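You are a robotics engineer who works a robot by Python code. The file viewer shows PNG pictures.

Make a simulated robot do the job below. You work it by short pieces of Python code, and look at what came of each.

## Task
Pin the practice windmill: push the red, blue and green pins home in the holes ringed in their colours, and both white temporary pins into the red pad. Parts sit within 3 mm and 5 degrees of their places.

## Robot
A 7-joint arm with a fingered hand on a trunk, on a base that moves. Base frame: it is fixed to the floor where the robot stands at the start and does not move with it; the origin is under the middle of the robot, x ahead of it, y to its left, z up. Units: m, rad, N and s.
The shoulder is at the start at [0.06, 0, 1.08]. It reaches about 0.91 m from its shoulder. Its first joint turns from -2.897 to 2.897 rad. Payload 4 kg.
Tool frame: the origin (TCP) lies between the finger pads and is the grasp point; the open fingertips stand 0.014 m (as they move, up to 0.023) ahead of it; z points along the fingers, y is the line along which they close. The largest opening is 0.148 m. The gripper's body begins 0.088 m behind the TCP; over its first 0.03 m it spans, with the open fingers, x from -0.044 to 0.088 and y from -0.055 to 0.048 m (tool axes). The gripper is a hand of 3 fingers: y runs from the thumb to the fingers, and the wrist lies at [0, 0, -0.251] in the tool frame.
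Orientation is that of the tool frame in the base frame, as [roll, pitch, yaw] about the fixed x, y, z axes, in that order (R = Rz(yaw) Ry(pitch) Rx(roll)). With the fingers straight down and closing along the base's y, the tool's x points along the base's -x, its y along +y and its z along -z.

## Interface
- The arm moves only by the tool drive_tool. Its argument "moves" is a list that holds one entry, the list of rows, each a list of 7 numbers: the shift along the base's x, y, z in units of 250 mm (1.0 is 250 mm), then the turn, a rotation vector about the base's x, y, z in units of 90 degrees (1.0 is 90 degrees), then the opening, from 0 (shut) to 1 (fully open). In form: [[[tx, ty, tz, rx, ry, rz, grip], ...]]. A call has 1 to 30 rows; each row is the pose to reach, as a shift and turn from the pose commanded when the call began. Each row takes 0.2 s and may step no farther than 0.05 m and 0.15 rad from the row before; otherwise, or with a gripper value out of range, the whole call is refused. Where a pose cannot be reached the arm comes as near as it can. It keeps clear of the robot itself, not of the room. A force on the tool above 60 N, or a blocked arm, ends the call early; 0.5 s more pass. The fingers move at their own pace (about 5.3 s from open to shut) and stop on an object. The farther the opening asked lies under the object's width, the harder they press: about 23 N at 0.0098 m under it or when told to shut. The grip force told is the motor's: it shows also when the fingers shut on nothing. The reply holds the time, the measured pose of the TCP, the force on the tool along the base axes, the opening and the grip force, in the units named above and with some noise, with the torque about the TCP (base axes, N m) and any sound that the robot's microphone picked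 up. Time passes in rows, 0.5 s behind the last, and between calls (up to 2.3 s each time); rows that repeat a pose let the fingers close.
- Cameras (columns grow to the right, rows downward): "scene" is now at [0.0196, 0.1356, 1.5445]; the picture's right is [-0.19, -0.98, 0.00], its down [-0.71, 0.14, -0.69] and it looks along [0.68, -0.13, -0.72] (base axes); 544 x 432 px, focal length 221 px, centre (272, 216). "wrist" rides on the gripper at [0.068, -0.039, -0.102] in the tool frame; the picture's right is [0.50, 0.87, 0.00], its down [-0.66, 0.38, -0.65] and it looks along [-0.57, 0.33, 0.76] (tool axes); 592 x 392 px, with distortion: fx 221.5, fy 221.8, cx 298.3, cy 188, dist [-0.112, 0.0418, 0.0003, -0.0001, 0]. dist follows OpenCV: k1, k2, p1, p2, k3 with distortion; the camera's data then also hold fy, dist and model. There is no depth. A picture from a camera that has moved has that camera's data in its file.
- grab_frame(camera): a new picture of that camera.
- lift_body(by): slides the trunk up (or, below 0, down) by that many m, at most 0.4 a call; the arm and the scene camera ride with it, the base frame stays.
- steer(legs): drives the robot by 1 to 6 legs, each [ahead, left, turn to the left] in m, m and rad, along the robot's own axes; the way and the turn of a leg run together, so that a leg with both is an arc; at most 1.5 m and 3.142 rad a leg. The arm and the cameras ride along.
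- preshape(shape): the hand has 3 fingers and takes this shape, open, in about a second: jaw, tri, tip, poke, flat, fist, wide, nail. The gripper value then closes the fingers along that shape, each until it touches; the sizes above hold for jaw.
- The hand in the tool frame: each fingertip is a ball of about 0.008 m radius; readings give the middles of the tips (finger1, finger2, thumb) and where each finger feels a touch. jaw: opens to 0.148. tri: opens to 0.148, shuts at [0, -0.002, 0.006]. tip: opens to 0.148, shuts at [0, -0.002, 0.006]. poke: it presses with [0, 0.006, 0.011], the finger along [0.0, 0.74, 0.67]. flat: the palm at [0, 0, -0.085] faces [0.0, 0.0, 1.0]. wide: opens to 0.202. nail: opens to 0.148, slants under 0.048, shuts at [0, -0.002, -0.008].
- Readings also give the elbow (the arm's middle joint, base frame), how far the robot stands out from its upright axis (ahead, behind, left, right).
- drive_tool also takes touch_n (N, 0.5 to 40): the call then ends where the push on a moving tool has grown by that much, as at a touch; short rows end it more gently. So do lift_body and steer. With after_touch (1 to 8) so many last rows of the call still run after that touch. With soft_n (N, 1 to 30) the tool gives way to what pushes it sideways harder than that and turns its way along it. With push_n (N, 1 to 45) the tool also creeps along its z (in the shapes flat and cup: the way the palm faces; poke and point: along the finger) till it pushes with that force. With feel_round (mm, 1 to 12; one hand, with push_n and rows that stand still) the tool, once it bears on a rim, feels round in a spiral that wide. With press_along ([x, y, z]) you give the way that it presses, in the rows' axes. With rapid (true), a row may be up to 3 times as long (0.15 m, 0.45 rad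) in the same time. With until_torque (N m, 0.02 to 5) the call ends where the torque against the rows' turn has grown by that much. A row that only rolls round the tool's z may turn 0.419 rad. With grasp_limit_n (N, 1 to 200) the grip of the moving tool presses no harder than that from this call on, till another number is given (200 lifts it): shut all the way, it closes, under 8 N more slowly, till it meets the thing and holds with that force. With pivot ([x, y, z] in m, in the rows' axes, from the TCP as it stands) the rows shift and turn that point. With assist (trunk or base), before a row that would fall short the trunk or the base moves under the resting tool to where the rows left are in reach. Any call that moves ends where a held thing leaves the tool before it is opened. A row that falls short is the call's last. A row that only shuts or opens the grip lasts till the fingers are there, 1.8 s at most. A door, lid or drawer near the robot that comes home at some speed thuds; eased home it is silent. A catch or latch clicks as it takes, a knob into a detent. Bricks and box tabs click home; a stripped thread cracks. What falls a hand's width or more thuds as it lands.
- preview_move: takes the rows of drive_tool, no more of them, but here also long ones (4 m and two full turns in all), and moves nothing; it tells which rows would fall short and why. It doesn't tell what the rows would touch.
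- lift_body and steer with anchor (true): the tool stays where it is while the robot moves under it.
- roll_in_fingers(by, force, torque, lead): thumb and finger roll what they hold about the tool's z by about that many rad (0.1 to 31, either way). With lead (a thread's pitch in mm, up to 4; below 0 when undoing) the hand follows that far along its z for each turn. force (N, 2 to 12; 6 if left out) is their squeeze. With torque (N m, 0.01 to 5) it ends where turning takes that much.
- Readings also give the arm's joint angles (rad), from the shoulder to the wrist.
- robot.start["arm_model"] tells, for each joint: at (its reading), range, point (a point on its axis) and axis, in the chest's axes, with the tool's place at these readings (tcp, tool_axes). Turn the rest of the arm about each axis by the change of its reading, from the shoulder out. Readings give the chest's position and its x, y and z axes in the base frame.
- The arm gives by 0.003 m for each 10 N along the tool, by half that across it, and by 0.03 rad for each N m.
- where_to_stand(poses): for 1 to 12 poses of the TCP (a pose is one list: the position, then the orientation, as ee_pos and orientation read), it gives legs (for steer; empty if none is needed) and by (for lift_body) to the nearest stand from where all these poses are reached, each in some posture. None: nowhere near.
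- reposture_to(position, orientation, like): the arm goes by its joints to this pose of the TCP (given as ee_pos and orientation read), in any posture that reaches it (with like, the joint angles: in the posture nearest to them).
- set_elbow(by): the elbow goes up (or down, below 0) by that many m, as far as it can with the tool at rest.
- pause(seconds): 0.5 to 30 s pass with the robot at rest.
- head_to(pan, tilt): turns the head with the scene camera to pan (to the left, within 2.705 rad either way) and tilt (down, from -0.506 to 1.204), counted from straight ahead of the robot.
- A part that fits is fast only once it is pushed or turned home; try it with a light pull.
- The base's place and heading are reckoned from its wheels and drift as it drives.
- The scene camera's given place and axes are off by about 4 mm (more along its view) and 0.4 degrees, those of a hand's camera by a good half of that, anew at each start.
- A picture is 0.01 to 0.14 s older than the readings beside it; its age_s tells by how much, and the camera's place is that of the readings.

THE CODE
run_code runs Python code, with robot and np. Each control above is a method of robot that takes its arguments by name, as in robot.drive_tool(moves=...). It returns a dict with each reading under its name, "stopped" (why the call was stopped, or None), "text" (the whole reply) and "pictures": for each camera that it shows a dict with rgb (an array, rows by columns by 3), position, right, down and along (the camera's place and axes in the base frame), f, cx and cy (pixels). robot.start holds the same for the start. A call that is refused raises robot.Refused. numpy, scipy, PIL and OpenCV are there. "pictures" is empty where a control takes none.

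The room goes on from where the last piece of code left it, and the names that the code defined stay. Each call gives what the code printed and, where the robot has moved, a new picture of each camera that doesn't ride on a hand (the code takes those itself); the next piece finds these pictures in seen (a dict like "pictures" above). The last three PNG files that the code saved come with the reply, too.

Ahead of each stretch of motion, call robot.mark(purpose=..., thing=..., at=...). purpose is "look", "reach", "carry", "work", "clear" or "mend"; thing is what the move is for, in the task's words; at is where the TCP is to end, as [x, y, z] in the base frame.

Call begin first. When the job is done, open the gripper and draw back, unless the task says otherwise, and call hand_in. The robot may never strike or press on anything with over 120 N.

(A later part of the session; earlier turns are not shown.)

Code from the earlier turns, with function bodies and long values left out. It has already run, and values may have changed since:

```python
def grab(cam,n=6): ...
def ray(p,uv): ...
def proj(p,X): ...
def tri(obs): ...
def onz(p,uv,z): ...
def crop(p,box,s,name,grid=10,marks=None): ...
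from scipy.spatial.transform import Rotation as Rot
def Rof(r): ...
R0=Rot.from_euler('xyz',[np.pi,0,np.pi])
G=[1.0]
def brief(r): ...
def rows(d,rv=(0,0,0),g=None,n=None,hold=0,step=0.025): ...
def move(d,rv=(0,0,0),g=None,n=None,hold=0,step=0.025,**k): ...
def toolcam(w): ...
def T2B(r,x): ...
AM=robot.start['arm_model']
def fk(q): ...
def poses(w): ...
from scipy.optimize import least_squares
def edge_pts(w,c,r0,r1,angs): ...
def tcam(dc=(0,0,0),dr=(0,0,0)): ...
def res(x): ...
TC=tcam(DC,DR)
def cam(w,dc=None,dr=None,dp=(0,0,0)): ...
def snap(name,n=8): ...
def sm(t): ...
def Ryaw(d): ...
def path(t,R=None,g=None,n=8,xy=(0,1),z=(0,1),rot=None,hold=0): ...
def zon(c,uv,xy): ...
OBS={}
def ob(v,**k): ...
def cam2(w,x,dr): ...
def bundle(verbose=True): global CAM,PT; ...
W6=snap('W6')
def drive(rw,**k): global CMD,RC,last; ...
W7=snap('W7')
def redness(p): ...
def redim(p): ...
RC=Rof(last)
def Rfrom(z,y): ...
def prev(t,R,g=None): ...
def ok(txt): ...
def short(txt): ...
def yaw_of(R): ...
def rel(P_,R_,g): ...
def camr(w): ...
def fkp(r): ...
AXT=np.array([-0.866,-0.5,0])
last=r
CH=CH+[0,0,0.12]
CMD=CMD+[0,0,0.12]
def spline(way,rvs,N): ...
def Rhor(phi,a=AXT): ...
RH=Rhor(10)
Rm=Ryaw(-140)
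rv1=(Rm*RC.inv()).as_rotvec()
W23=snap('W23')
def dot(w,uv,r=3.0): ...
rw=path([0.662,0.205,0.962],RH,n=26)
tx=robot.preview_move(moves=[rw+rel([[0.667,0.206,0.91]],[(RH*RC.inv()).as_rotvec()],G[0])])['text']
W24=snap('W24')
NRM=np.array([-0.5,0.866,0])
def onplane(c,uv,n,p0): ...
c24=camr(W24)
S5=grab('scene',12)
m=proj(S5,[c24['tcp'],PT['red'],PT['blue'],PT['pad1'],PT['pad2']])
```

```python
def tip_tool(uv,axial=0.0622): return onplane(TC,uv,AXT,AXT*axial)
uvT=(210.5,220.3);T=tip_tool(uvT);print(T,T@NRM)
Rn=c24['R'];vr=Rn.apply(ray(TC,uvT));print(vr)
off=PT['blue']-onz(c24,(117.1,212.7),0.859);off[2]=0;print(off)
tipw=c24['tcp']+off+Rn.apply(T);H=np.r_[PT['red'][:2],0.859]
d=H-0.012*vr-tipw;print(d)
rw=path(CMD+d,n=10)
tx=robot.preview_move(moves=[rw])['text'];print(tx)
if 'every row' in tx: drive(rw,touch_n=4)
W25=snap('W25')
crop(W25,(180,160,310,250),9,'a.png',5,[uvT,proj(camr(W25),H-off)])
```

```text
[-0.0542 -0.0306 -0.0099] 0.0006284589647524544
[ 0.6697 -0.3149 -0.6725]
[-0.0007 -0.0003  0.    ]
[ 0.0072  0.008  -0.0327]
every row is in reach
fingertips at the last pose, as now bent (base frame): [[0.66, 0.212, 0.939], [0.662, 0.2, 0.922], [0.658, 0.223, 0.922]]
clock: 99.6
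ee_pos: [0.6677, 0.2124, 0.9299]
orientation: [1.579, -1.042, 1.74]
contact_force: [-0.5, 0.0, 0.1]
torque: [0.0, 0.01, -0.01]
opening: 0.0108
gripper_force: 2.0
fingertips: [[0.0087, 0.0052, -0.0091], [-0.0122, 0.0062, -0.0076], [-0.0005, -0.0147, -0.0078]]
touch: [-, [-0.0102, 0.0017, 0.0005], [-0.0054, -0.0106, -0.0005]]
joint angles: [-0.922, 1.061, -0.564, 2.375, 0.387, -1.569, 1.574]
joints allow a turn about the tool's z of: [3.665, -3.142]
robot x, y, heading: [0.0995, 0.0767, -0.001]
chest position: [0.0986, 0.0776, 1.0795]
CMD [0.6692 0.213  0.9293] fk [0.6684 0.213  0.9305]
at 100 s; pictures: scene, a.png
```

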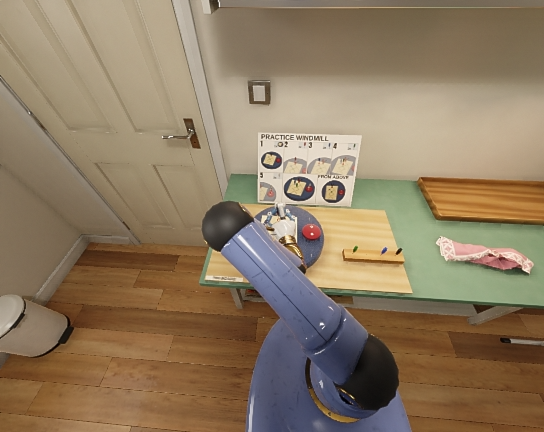

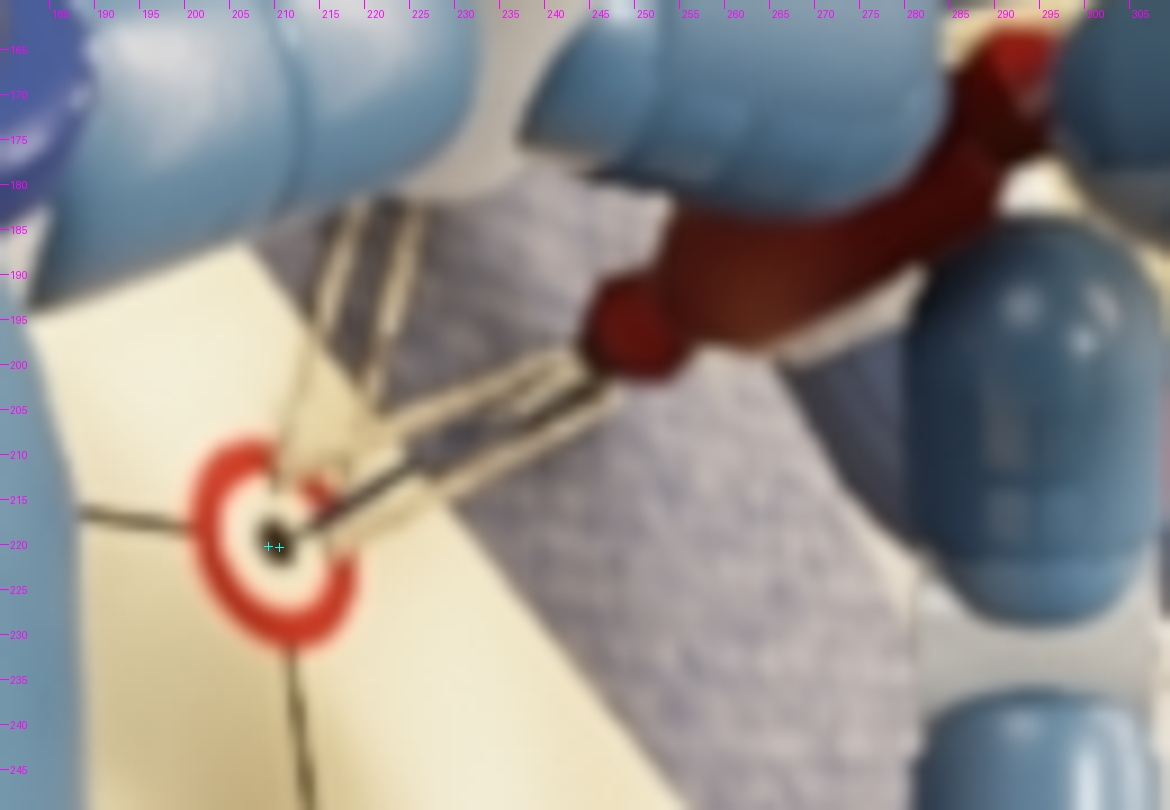

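```python
drive(path(CMD+0.0125*vr,n=7,hold=2),touch_n=3)
W26=snap('W26')
crop(W26,(180,160,310,250),9,'a.png',5,[uvT])
```

```text
clock: 101.5
ee_pos: [0.677, 0.209, 0.9213]
orientation: [1.581, -1.042, 1.74]
contact_force: [0.0, -1.1, -0.2]
mean force: [0.09, 0.02, 0.58]
torque: [0.02, -0.01, -0.06]
opening: 0.0107
gripper_force: 1.6
fingertips: [[0.0087, 0.0052, -0.0091], [-0.0123, 0.0082, -0.0071], [-0.0005, -0.0147, -0.0078]]
touch: [-, [-0.011, 0.0009, -0.0003], [-0.005, -0.0101, -0.0002]]
joint angles: [-0.913, 1.101, -0.576, 2.339, 0.387, -1.562, 1.595]
joints allow a turn about the tool's z of: [3.491, -3.142]
robot x, y, heading: [0.0995, 0.0767, -0.001]
chest position: [0.0992, 0.0778, 1.0791]
CMD [0.6776 0.2091 0.9209] fk [0.6771 0.2093 0.9218]
at 102 s; pictures: scene, a.png
```

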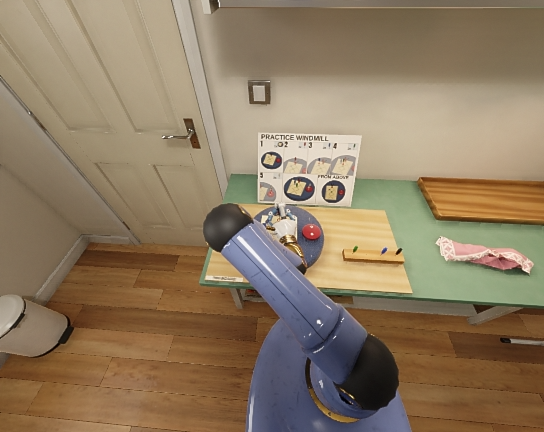

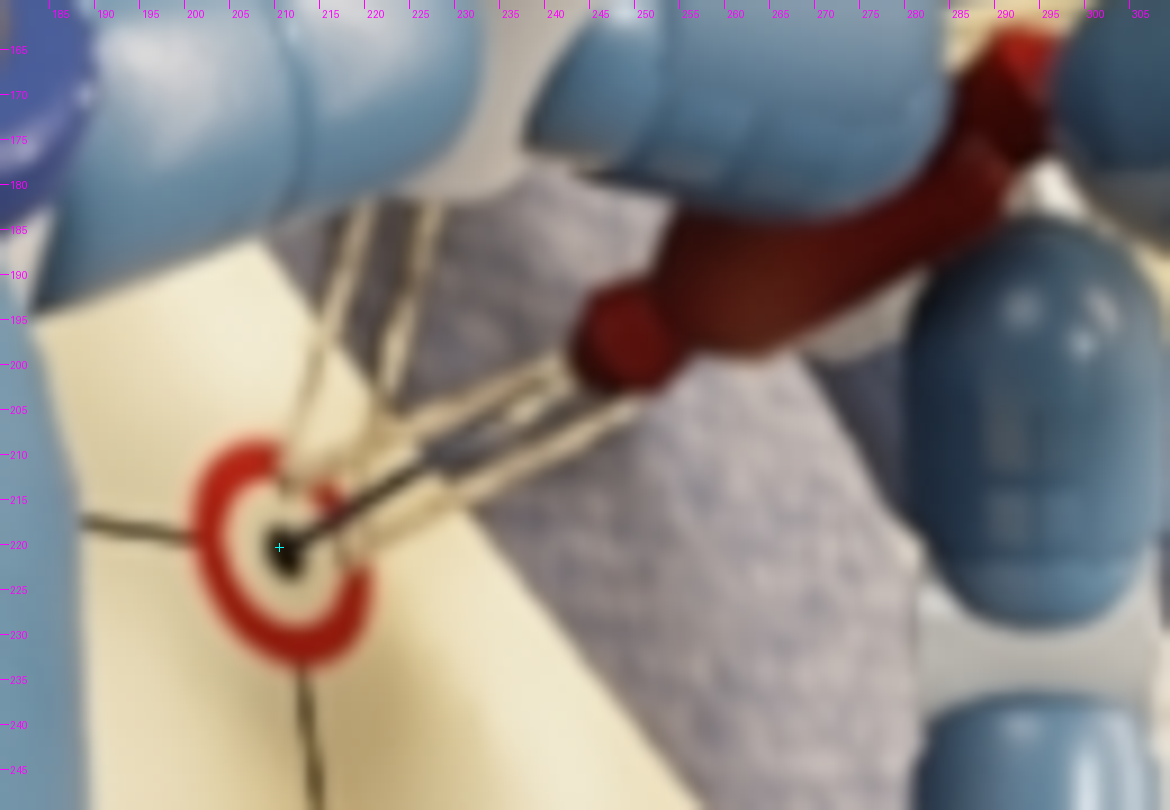

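```python
bk=-RC.apply([0,0,1])
drive(path(CMD+[0,0,-0.003]+0.001*bk,n=5,hold=4),touch_n=3)
W27=snap('W27')
crop(W27,(180,160,310,250),9,'a.png',5,[uvT])
```

```text
clock: 103.7
ee_pos: [0.6741, 0.2091, 0.9197]
orientation: [1.579, -1.042, 1.74]
contact_force: [0.0, 0.4, -0.1]
mean force: [-0.03, 0.44, 0.6]
torque: [-0.01, 0.04, 0.0]
opening: 0.0108
gripper_force: 2.2
fingertips: [[0.0087, 0.0052, -0.0091], [-0.012, 0.0067, -0.008], [0.0014, -0.0136, -0.0084]]
touch: [[0.004, 0.0023, -0.0019], [-0.0098, 0.0012, 0.0001], [-0.0049, -0.0098, -0.0009]]
joint angles: [-0.911, 1.108, -0.571, 2.339, 0.391, -1.569, 1.597]
joints allow a turn about the tool's z of: [3.491, -3.142]
robot x, y, heading: [0.0995, 0.0767, -0.001]
chest position: [0.0991, 0.0778, 1.0791]
CMD [0.6766 0.2089 0.9179] fk [0.6758 0.209  0.9194]
at 104 s; pictures: scene, a.png
```

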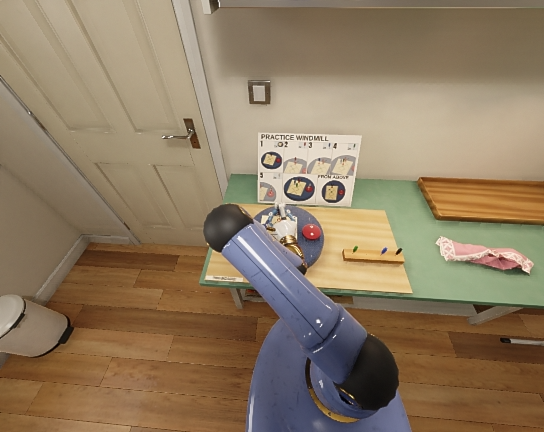

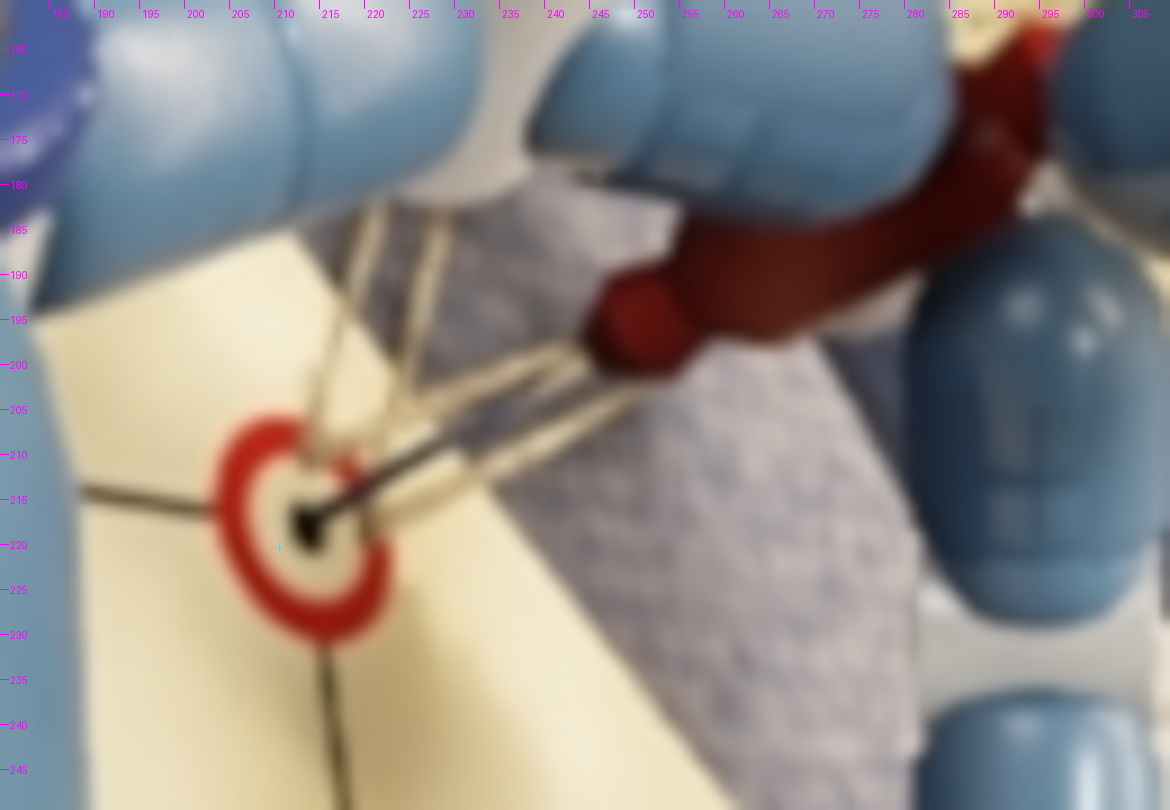

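```python
def lean(w,uvh):
    c=camr(w);h=onz(c,dot(w,uvh,3.5),0.859);ht=c['R'].inv().apply(h-c['tcp'])
    print('hole px',dot(w,uvh,3.5),'tool axial,lat,z',round(ht@AXT,4),round(ht@NRM,4),round(ht[2],4),'world',h)
lean(W26,(211.2,220.6));lean(W27,(213.7,217.9))
drive(path(CMD+[0,0,-0.001]+0.006*bk,n=7,hold=4),touch_n=3)
W28=snap('W28')
crop(W28,(180,160,310,250),9,'a.png',5,[uvT])
lean(W28,proj(camr(W28),H))
```

```text
hole px [211.5637 220.7035] tool axial,lat,z 0.0625 0.0017 -0.0093 world [0.6679 0.2053 0.859 ]
hole px [214.184  217.8845] tool axial,lat,z 0.0605 0.0014 -0.008 world [0.6681 0.2055 0.859 ]
clock: 106.1
ee_pos: [0.6695, 0.2087, 0.9174]
orientation: [1.579, -1.042, 1.74]
contact_force: [-0.5, -0.1, 1.2]
mean force: [0.35, 0.49, 1.23]
torque: [-0.03, -0.04, -0.06]
opening: 0.0104
gripper_force: 1.4
fingertips: [[0.0096, 0.0052, -0.0095], [-0.0125, 0.0079, -0.007], [0.0006, -0.0152, -0.0088]]
touch: [[0.0038, 0.0028, -0.002], [-0.0097, 0.0011, 0.0], [-0.0055, -0.0101, 0.0001]]
joint angles: [-0.913, 1.112, -0.562, 2.353, 0.4, -1.585, 1.599]
joints allow a turn about the tool's z of: [3.491, -2.967]
robot x, y, heading: [0.0995, 0.0767, -0.001]
chest position: [0.0991, 0.0779, 1.0791]
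CMD [0.6707 0.2079 0.9169] fk [0.6701 0.2084 0.9175]
hole px [218.5418 210.8954] tool axial,lat,z 0.0583 0.0013 -0.0029 world [0.6672 0.2065 0.859 ]
at 106 s; pictures: scene, a.png
```

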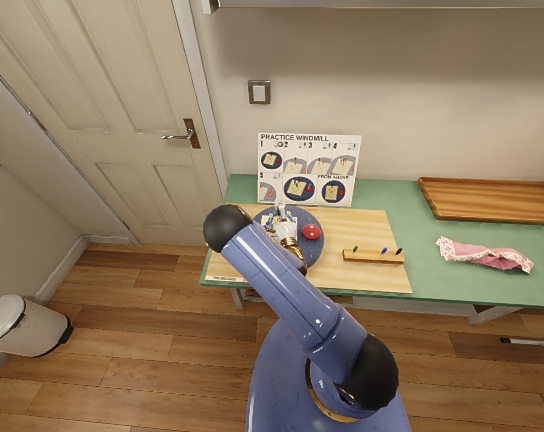

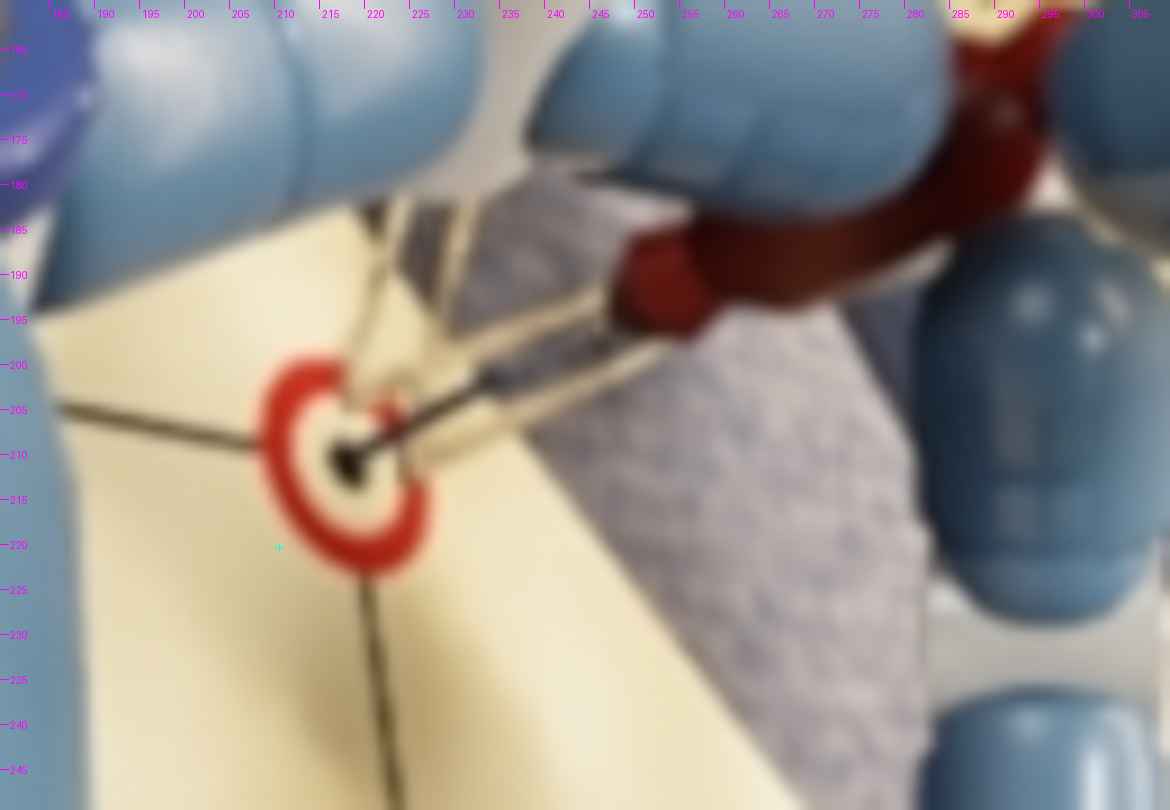

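```python
for nm,w,uvs in [('W26',W26,[(294,170.5),(249.2,197.5),(211.3,220.7)]),('W27',W27,[(296,168.5),(251.3,195.3),(213.8,217.9)]),('W28',W28,[(298,166),(253.8,191),(218.2,210.9)])]:
    c=camr(w);h=c['R'].inv().apply(onz(c,uvs[2],0.859)-c['tcp']);p=np.array([-0.0076,-0.0045,0])
    n=np.cross(h-p,[0,0,1]);n/=np.linalg.norm(n)
    Y=np.array([onplane(TC,u,n,p) for u in uvs]);print(nm,Y@AXT,Y[:,2],np.linalg.norm(np.diff(Y,axis=0),axis=1))
crop(W28,(235,140,335,215),12,'a.png',5)
S6=grab('scene',12)
crop(S6,(255,190,330,250),14,'b.png',5)
```

```text
W26 [-0.0004  0.0315  0.0625] [-0.0003 -0.0049 -0.0095] [0.0322 0.0314]
W27 [-0.0017  0.03    0.0605] [ 0.0007 -0.0039 -0.0082] [0.032  0.0308]
W28 [-0.003   0.0287  0.0583] [ 0.0022 -0.0008 -0.0031] [0.0318 0.0298]
at 106 s; pictures: a.png, b.png
```

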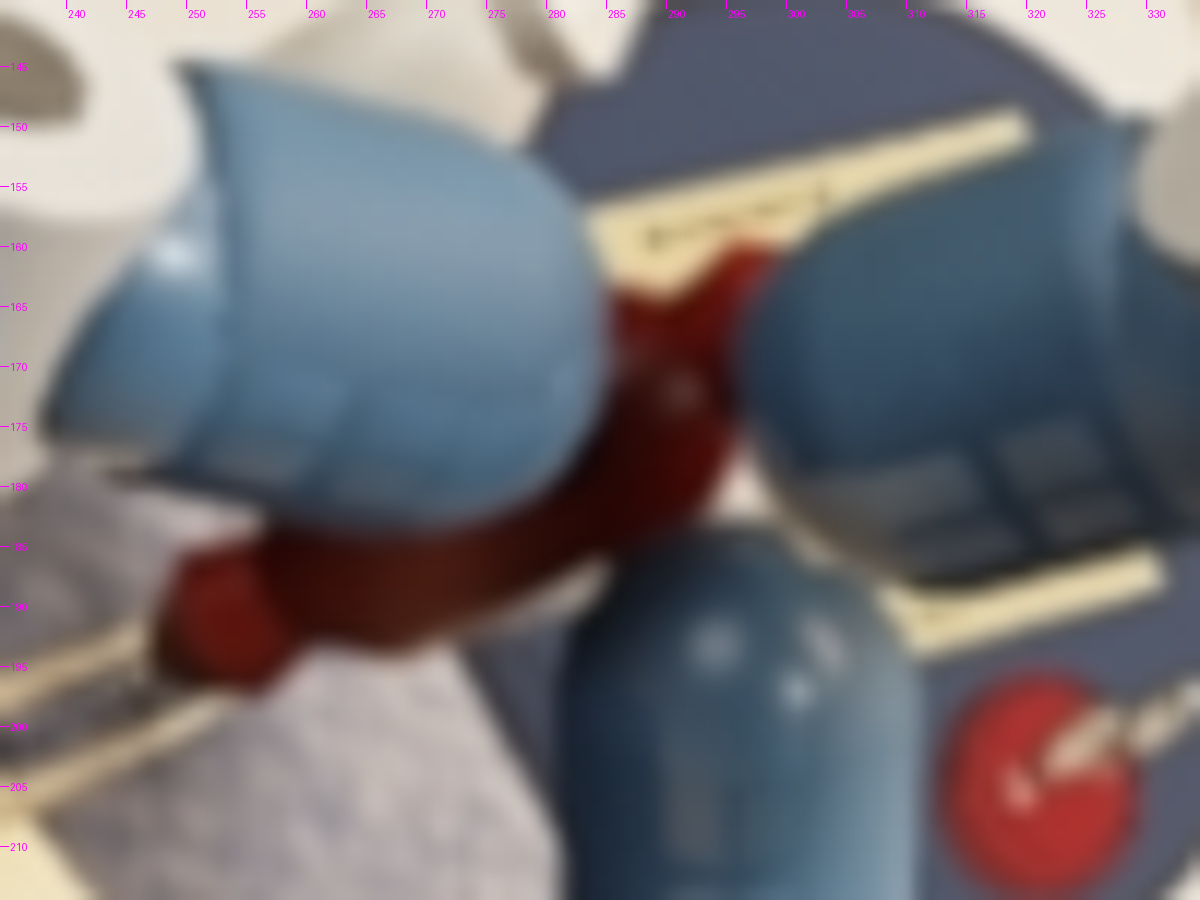

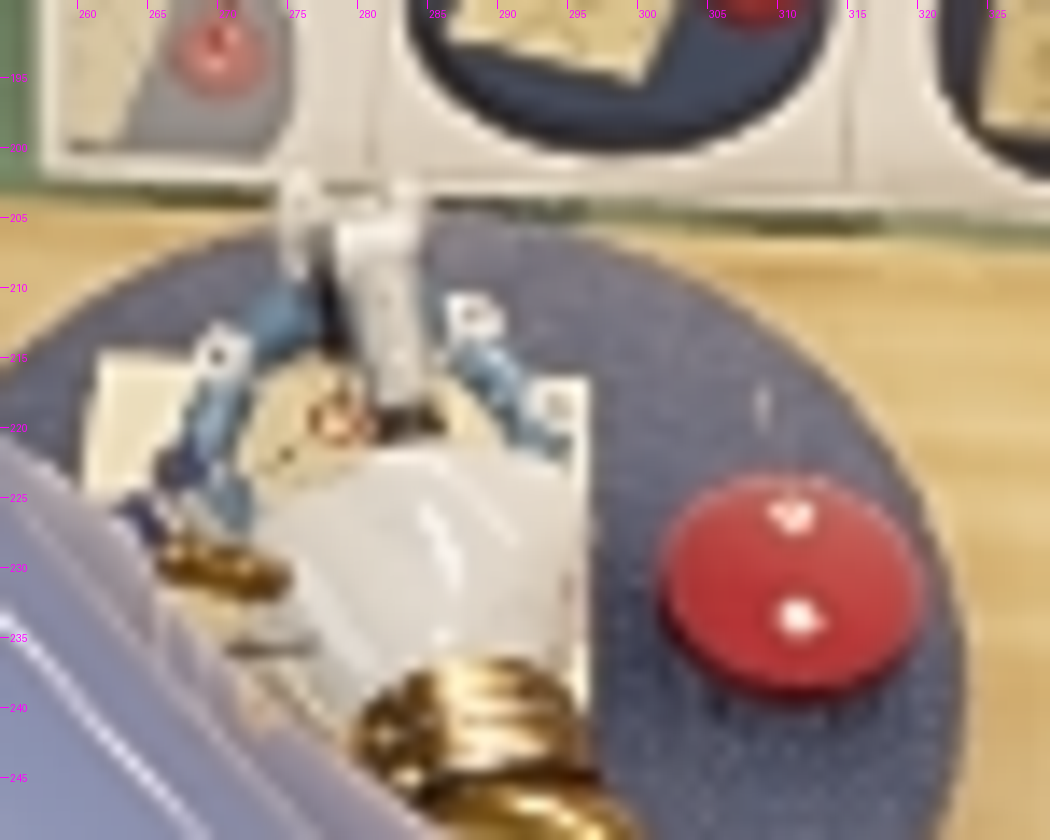

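```python
drive(path(CMD+[0,0,0.014]-0.001*bk,n=7,hold=1))
W29=snap('W29')
crop(W29,(180,150,310,240),9,'a.png',5,[uvT])
```

```text
clock: 108.1
ee_pos: [0.6692, 0.2075, 0.9313]
orientation: [1.582, -1.043, 1.739]
contact_force: [-0.7, -0.8, 0.6]
torque: [0.01, 0.03, -0.01]
opening: 0.0107
gripper_force: 1.8
fingertips: [[0.0108, 0.005, -0.0093], [-0.0115, 0.0081, -0.0085], [0.0006, -0.0152, -0.0088]]
touch: [-, [-0.0103, 0.0009, -0.0005], [-0.0051, -0.0107, 0.0005]]
joint angles: [-0.92, 1.066, -0.585, 2.374, 0.374, -1.566, 1.588]
joints allow a turn about the tool's z of: [3.665, -3.142]
robot x, y, heading: [0.0995, 0.0767, -0.001]
chest position: [0.0992, 0.0778, 1.0791]
CMD [0.6717 0.208  0.9309] fk [0.6715 0.2072 0.9323]
at 108 s; pictures: scene, a.png
```

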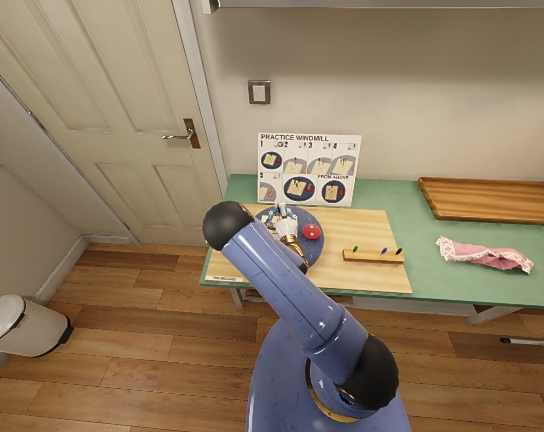

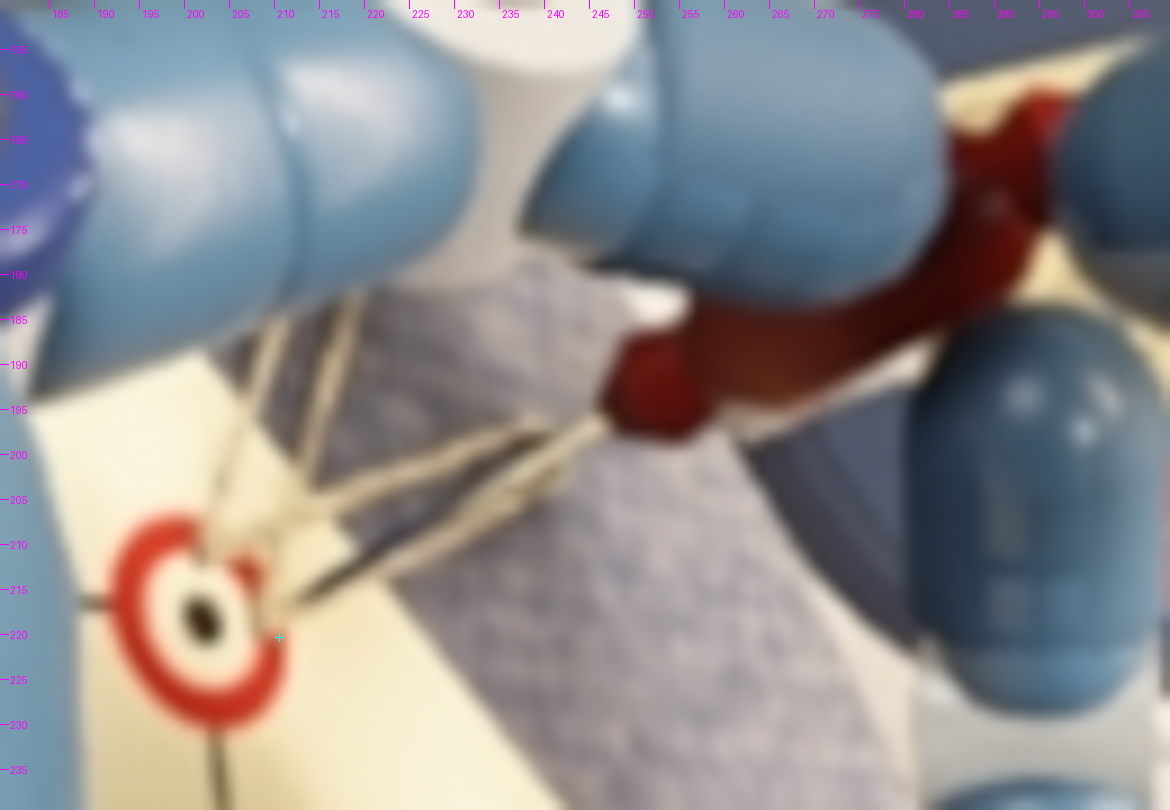

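```python
RL=Ryaw(285);rv=(RL*RC.inv()).as_rotvec();print(np.linalg.norm(rv))
N=30;us=sm(np.arange(1,N+1)/N)*0.5+0.5*np.arange(1,N+1)/N
PP=[];RV=[]
T=tip_tool((213,216.7),0.061)
for u in us:
    R=Rot.from_rotvec(rv*u)*RC
    xy=CMD[:2]+(np.array([0.565,0.225])-CMD[:2])*sm((u-0.1)/0.9)
    z=0.859+0.011+0.008*u+max(0,-R.apply(T)[2],-R.apply(AXT*0.061)[2])
    PP.append([*xy,z]);RV.append(rv*u)
rw=rel(PP,RV,G[0])
tx=robot.preview_move(moves=[rw])['text'];print(tx)
if 'every row' in tx:
    drive(rw);print(last['elbow'])
W30=snap('W30')
crop(W30,(180,120,370,260),6,'a.png',10,[uvT])
```

```text
1.8636495207571162
every row is in reach
fingertips at the last pose, as now bent (base frame): [[0.566, 0.236, 0.887], [0.575, 0.216, 0.886], [0.549, 0.221, 0.886]]
clock: 114.6
ee_pos: [0.5639, 0.2233, 0.8771]
orientation: [-3.135, 0.005, 1.837]
contact_force: [0.3, 0.2, -1.1]
torque: [0.03, 0.04, 0.0]
opening: 0.0105
gripper_force: 1.7
fingertips: [[0.01, 0.005, -0.0084], [-0.012, 0.0081, -0.0072], [0.0006, -0.0152, -0.0088]]
touch: [-, [-0.0104, 0.0005, -0.0005], [-0.0053, -0.0101, 0.0]]
joint angles: [-1.157, 0.843, -1.086, 1.936, -2.227, -0.976, 2.496]
joints allow a turn about the tool's z of: [0.698, -5.934]
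robot x, y, heading: [0.0995, 0.0767, -0.001]
chest position: [0.0991, 0.0779, 1.0789]
CMD [0.565 0.225 0.878] fk [0.5637 0.2243 0.8771]
[0.2945, 0.3053, 1.2913]
at 115 s; pictures: scene, a.png
```

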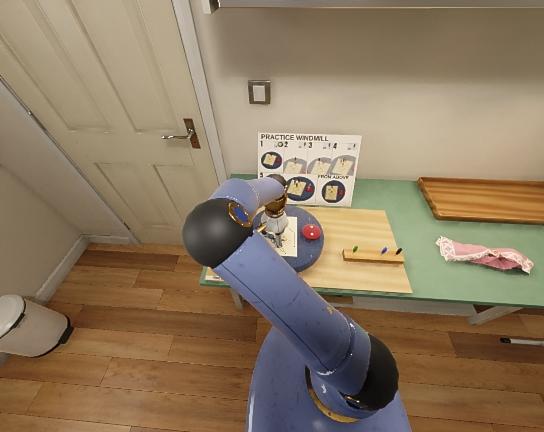

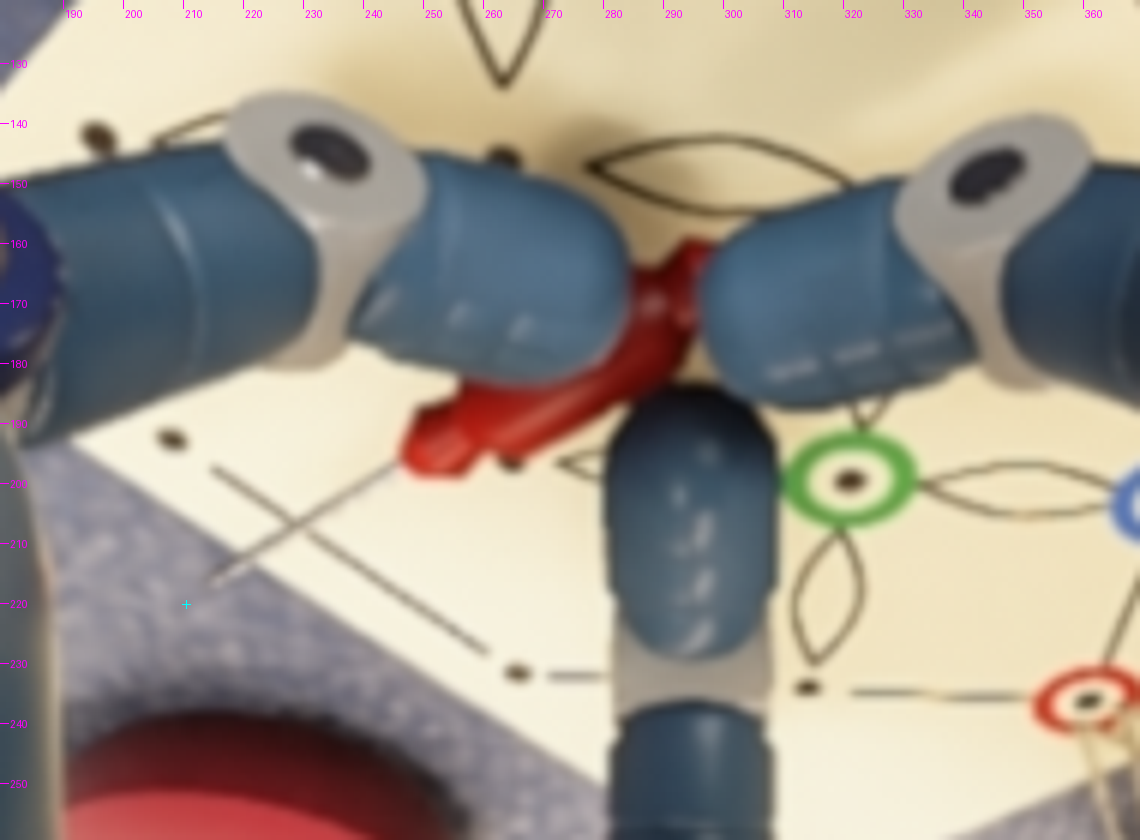

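```python
drive(path(CMD+[0,0,-0.0135],n=7,hold=2),touch_n=3)
W31=snap('W31')
crop(W31,(180,120,370,260),6,'a.png',10,[uvT])
rw=[[0,0,0,0,0,0,0.17]]+path(CMD+[0,0,0.075],g=0.17,n=7)
drive(rw)
W32=snap('W32')
crop(W32,(0,0,592,392),2,'b.png',50)
```

```text
clock: 116.5
ee_pos: [0.5639, 0.2258, 0.8657]
orientation: [-3.137, 0.004, 1.836]
contact_force: [-0.8, -0.1, 1.9]
mean force: [-0.2, -0.51, 2.67]
torque: [0.01, 0.04, -0.01]
opening: 0.0112
gripper_force: 2.3
fingertips: [[0.01, 0.005, -0.0084], [-0.0123, 0.0085, -0.008], [0.0006, -0.0152, -0.0088]]
touch: [[0.0051, 0.0027, -0.0019], [-0.0098, 0.0019, -0.0004], [-0.0048, -0.0106, -0.0004]]
joint angles: [-1.141, 0.86, -1.063, 1.939, -2.203, -0.955, 2.48]
joints allow a turn about the tool's z of: [0.698, -5.934]
robot x, y, heading: [0.0995, 0.0767, -0.001]
chest position: [0.099, 0.0778, 1.079]
CMD [0.565  0.225  0.8645] fk [0.5647 0.2241 0.8661]
clock: 119.3
ee_pos: [0.5634, 0.2257, 0.94]
orientation: [-3.138, 0.002, 1.836]
contact_force: [0.3, 0.6, 0.2]
torque: [0.04, 0.0, 0.01]
opening: 0.0241
gripper_force: 0.2
fingertips: [[0.018, 0.0099, -0.0075], [-0.0175, 0.0102, -0.008], [0.0005, -0.0209, -0.0077]]
joint angles: [-1.234, 0.757, -1.213, 1.892, -2.34, -1.096, 2.569]
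joints allow a turn about the tool's z of: [0.698, -5.934]
robot x, y, heading: [0.0995, 0.0767, -0.001]
chest position: [0.0991, 0.0779, 1.0789]
CMD [0.565  0.225  0.9395] fk [0.5639 0.2254 0.9399]
at 119 s; pictures: scene, a.png, b.png
```

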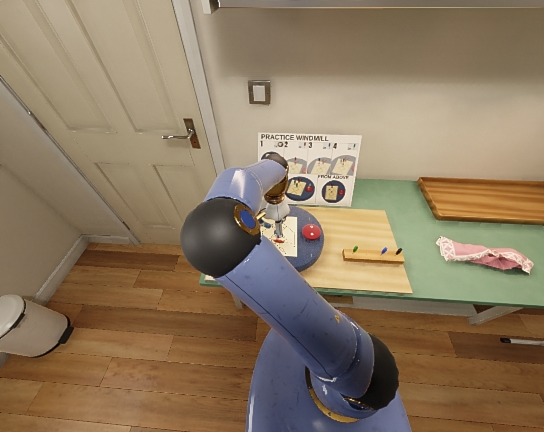

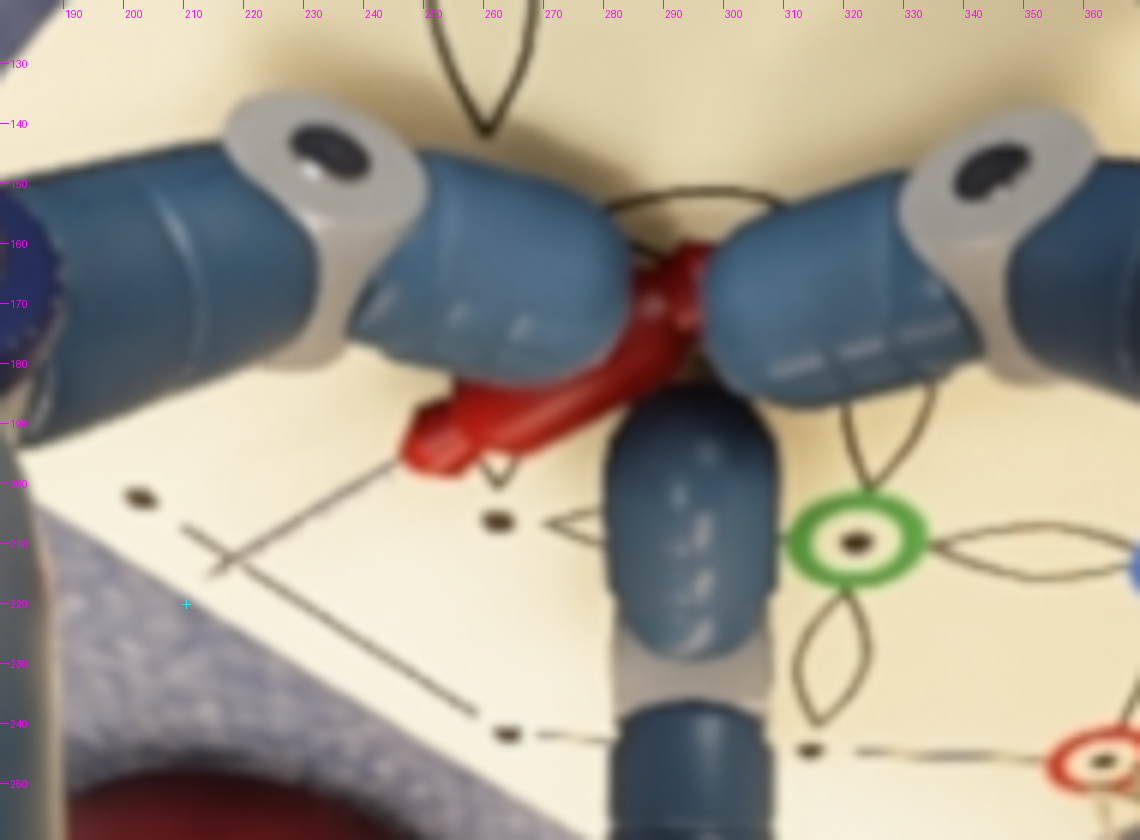

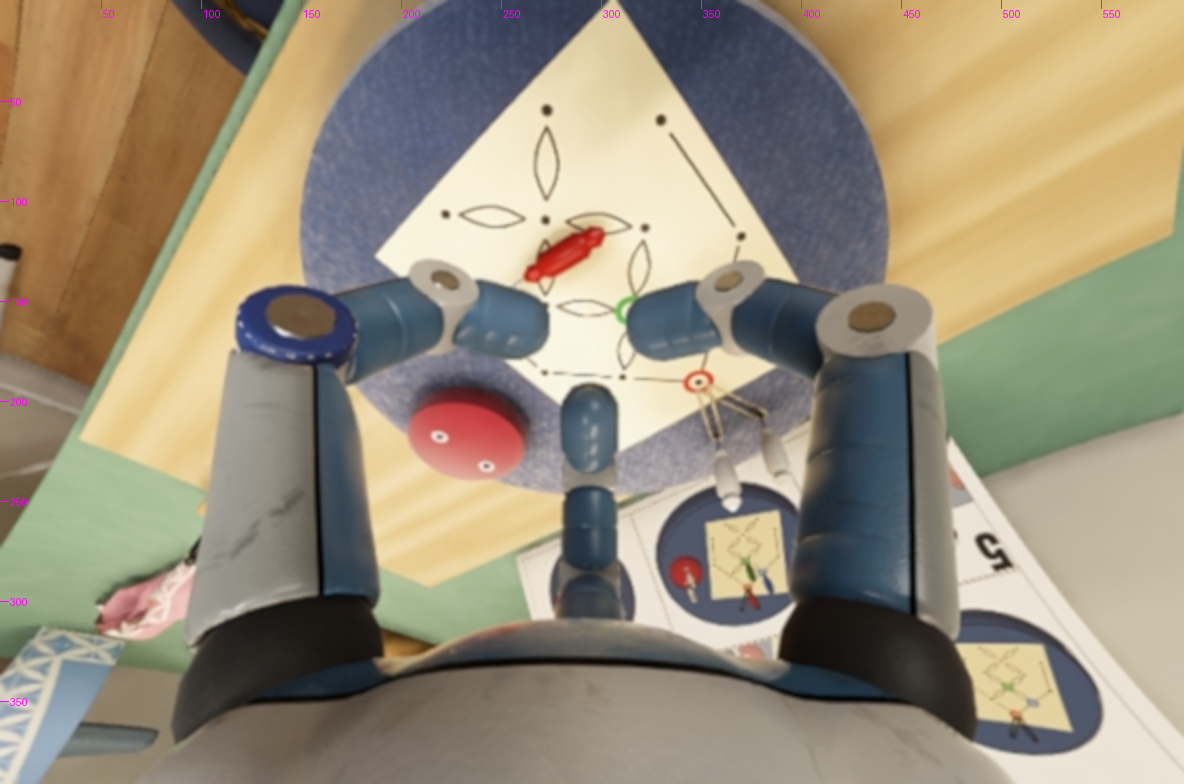

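```python
ob('W30',green=dot(W30,(321,199.7),4),red=dot(W30,(361,236.3),3))
ob('W31',green=dot(W31,(322.3,210),4),red=dot(W31,(363.3,246.3),3))
ob('W32',red=dot(W32,(349,190.5),2.5),pad2=dot(W32,(219.5,218),2),pad1=dot(W32,(243,232.6),2))
crop(W32,(245,100,320,160),12,'a.png',5)
crop(W32,(335,180,405,265),11,'b.png',5)
bundle()
c32=CAM['W32']
X=np.array([onz(c32,u,0.865) for u in [(297.5,117.7),(266,136.5)]]);ax=(X[1]-X[0]);print(X,np.linalg.norm(ax));ax/=np.linalg.norm(ax);print(np.degrees(np.arctan2(ax[1],ax[0])))
EL=np.radians(32)
RP=Rfrom(ax*np.cos(EL)+[0,0,-np.sin(EL)],(0,0,-1))
RI=Rot.from_rotvec(np.cross([0,0,1],ax)*np.pi/2)*RP
print(RI.apply([0,0,1]),RI.apply(RP.inv().apply(ax)))
PIN=np.array([0,0.008,0.006])
gp=X[0]+ax*0.017;tP=gp+[0,0,0.003]-RP.apply(PIN)
tI=H+[0,0,0.03]-RI.apply(PIN)
seq=[(tP+[0,0,0.05],RP),(tP,RP),(tP+[0,0,0.07],RP),(tI+[0,0,0.05],RI),(tI,RI)]
print(robot.preview_move(moves=[rel([s[0] for s in seq],[(s[1]*RC.inv()).as_rotvec() for s in seq],0.2)])['text'])
lo,hi=np.array(AM['range']).T
def ik(p,R,q0):
    def f(q):
        x,Rm=fk(q);return np.r_[(x+CH-p)*100,(Rot.from_matrix(Rm)*R0*R.inv()).as_rotvec()*30,(q-q0)*0.05]
    s=least_squares(f,np.clip(q0,lo+1e-3,hi-1e-3),bounds=(lo,hi));return s.x,np.abs(s.fun[:6]).max()
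for q in (np.array(last['joint angles']),np.array(last['joint angles'])*[1,1,1,1,1,-1,1]+[0,0,0,0,np.pi,0,-np.pi]):
    for p,R in seq:
        q,e=ik(p,R,q);print(q.round(2),round(e,3))
```

```text
rms 0.3913426898148383 dr [-0.0009  0.     -0.0012]
rk_g [ 0.527  -0.06    0.8345] 2
rk_r [ 0.5235 -0.109   0.8345] 5
rk_b [ 0.5197 -0.1583  0.8354] 3
rk_k [ 0.517  -0.2082  0.833 ] 2
pad2 [0.5812 0.0895 0.881 ] 6
pad1 [0.615  0.0871 0.8807] 4
red [0.6663 0.2064 0.8589] 7
blue [0.6386 0.2381 0.8584] 4
green [0.6068 0.2105 0.8589] 7
c1 [0.6782 0.1325 0.8616] 2
c2 [0.6859 0.2706 0.8633] 2
t_b [ 0.5187 -0.159   0.8874] 2
t_g [ 0.5254 -0.0618  0.8875] 2
W1 tcp-cmd [0.0004 0.0006 0.0002]
W2 tcp-cmd [-0.0007  0.0009 -0.0002]
W23 tcp-cmd [-0.0005  0.0004  0.0002]
W3 tcp-cmd [ 0.     -0.0003  0.0002]
W30 tcp-cmd [-0.0008 -0.0003 -0.0006]
W31 tcp-cmd [-0.0001 -0.0008  0.0013]
W32 tcp-cmd [-0.0008  0.0003  0.0002]
W5 tcp-cmd [ 0.0002 -0.0006 -0.0001]
W6 tcp-cmd [ 0.0007 -0.0005 -0.    ]
W7 tcp-cmd [-0.0001 -0.0004  0.0009]
[[0.5655 0.2266 0.865 ]
 [0.5583 0.1945 0.865 ]] 0.032837660671440554
-102.66425921504523
[ 0.1162  0.517  -0.848 ] [ 0. -0. -1.]
every row is in reach
fingertips at the last pose, as now bent (base frame): [[0.646, 0.205, 0.902], [0.681, 0.197, 0.902], [0.658, 0.175, 0.885]]
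[-1.25  1.34 -1.2   1.33 -2.86 -1.61  1.94] 0.0
[-1.23  1.42 -1.15  1.31 -2.81 -1.56  1.99] 0.0
[-1.26  1.33 -1.25  1.33 -2.86 -1.63  1.9 ] 0.0
[-0.72  0.89 -1.1   1.74 -1.75 -1.39  0.95] 0.0
[-0.69  0.97 -1.03  1.77 -1.67 -1.34  0.87] 0.0
[-1.21  1.26 -1.06  1.33  0.16  1.58 -1.1 ] 0.0
[-1.19  1.34 -1.02  1.31  0.2   1.54 -1.05] 0.0
[-1.22  1.23 -1.08  1.33  0.14  1.61 -1.12] 0.0
[-0.64  0.79 -0.94  1.74  1.29  1.27 -2.17] 0.0
[-0.6   0.87 -0.88  1.77  1.37  1.22 -2.26] 0.0
at 119 s; pictures: scene, a.png, b.png
```

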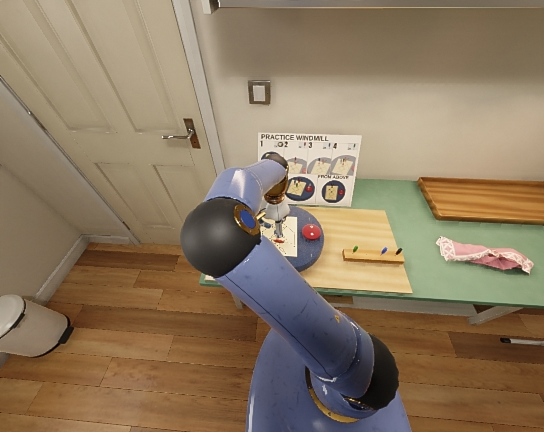

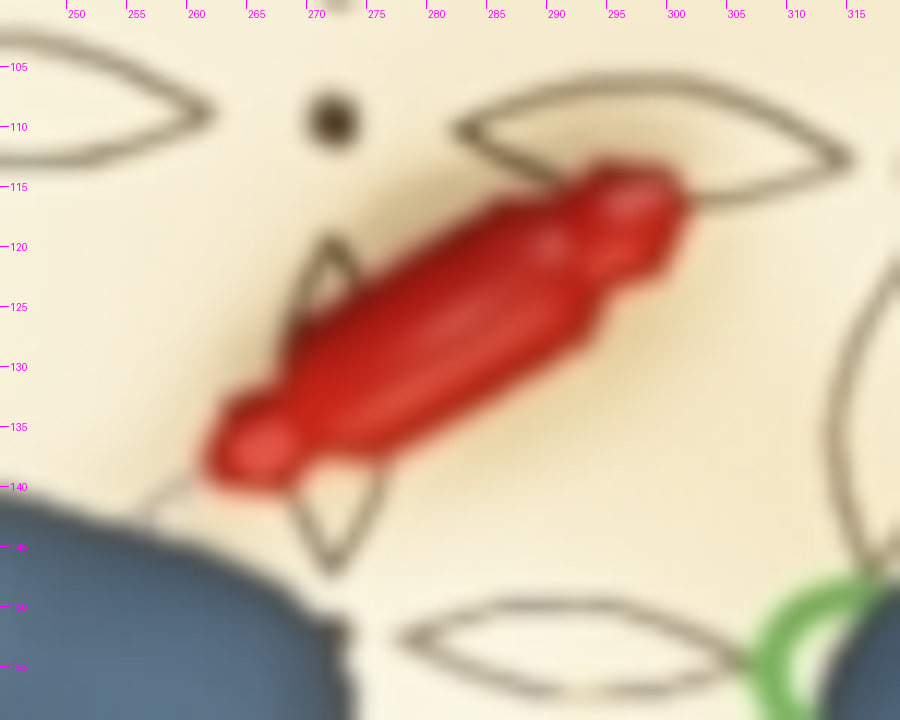

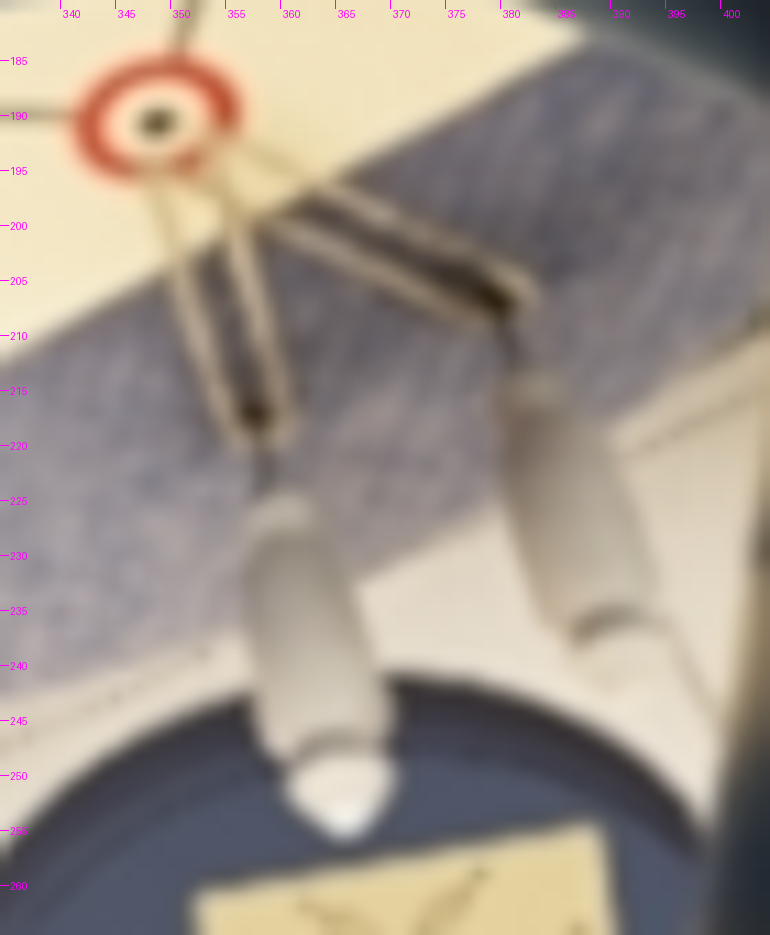

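```python
X=np.array([onz(c32,u,0.865) for u in [(296.5,118),(266.2,136.2)]]);ax=(X[1]-X[0]);ax/=np.linalg.norm(ax)
RP=Rfrom(ax*np.cos(EL)+[0,0,-np.sin(EL)],(0,0,-1))
gp=X[0]+ax*0.0155;tP=gp+[0,0,0.003]-RP.apply(PIN)
r=robot.preshape(shape='tip');last=r;G[0]=1.0
rw=path(tP+[0.0006,0,0.017],RP,g=0.165,n=24,xy=(0,0.85),z=(0.55,1))
tx=robot.preview_move(moves=[rw])['text'];print(tx)
if 'every row' in tx:
    drive(rw);print(last['elbow'])
W33=snap('W33');c33=camr(W33)
crop(W33,(220,90,400,240),6.5,'a.png',10,proj(c33,X))
crop(W33,(0,0,592,392),2,'b.png',50)
```

```text
every row is in reach
fingertips at the last pose, as now bent (base frame): [[0.496, 0.242, 0.858], [0.633, 0.212, 0.858], [0.551, 0.165, 0.96]]
clock: 125.5
ee_pos: [0.5617, 0.2124, 0.8934]
orientation: [-2.129, 0.0, 2.922]
contact_force: [0.3, 0.8, -0.1]
torque: [0.04, 0.0, -0.05]
opening: 0.0247
gripper_force: 0.0
fingertips: [[0.0188, 0.0094, 0.0064], [-0.0181, 0.0102, 0.0056], [-0.0001, -0.0205, 0.0067]]
joint angles: [-1.292, 1.571, -1.419, 1.319, -2.597, -1.655, 1.799]
joints allow a turn about the tool's z of: [1.571, -4.887]
robot x, y, heading: [0.0995, 0.0767, -0.001]
chest position: [0.0989, 0.0782, 1.0794]
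CMD [0.5625 0.2115 0.895 ] fk [0.5621 0.2118 0.8958]
[0.2885, 0.3923, 1.0768]
at 126 s; pictures: scene, a.png, b.png
```

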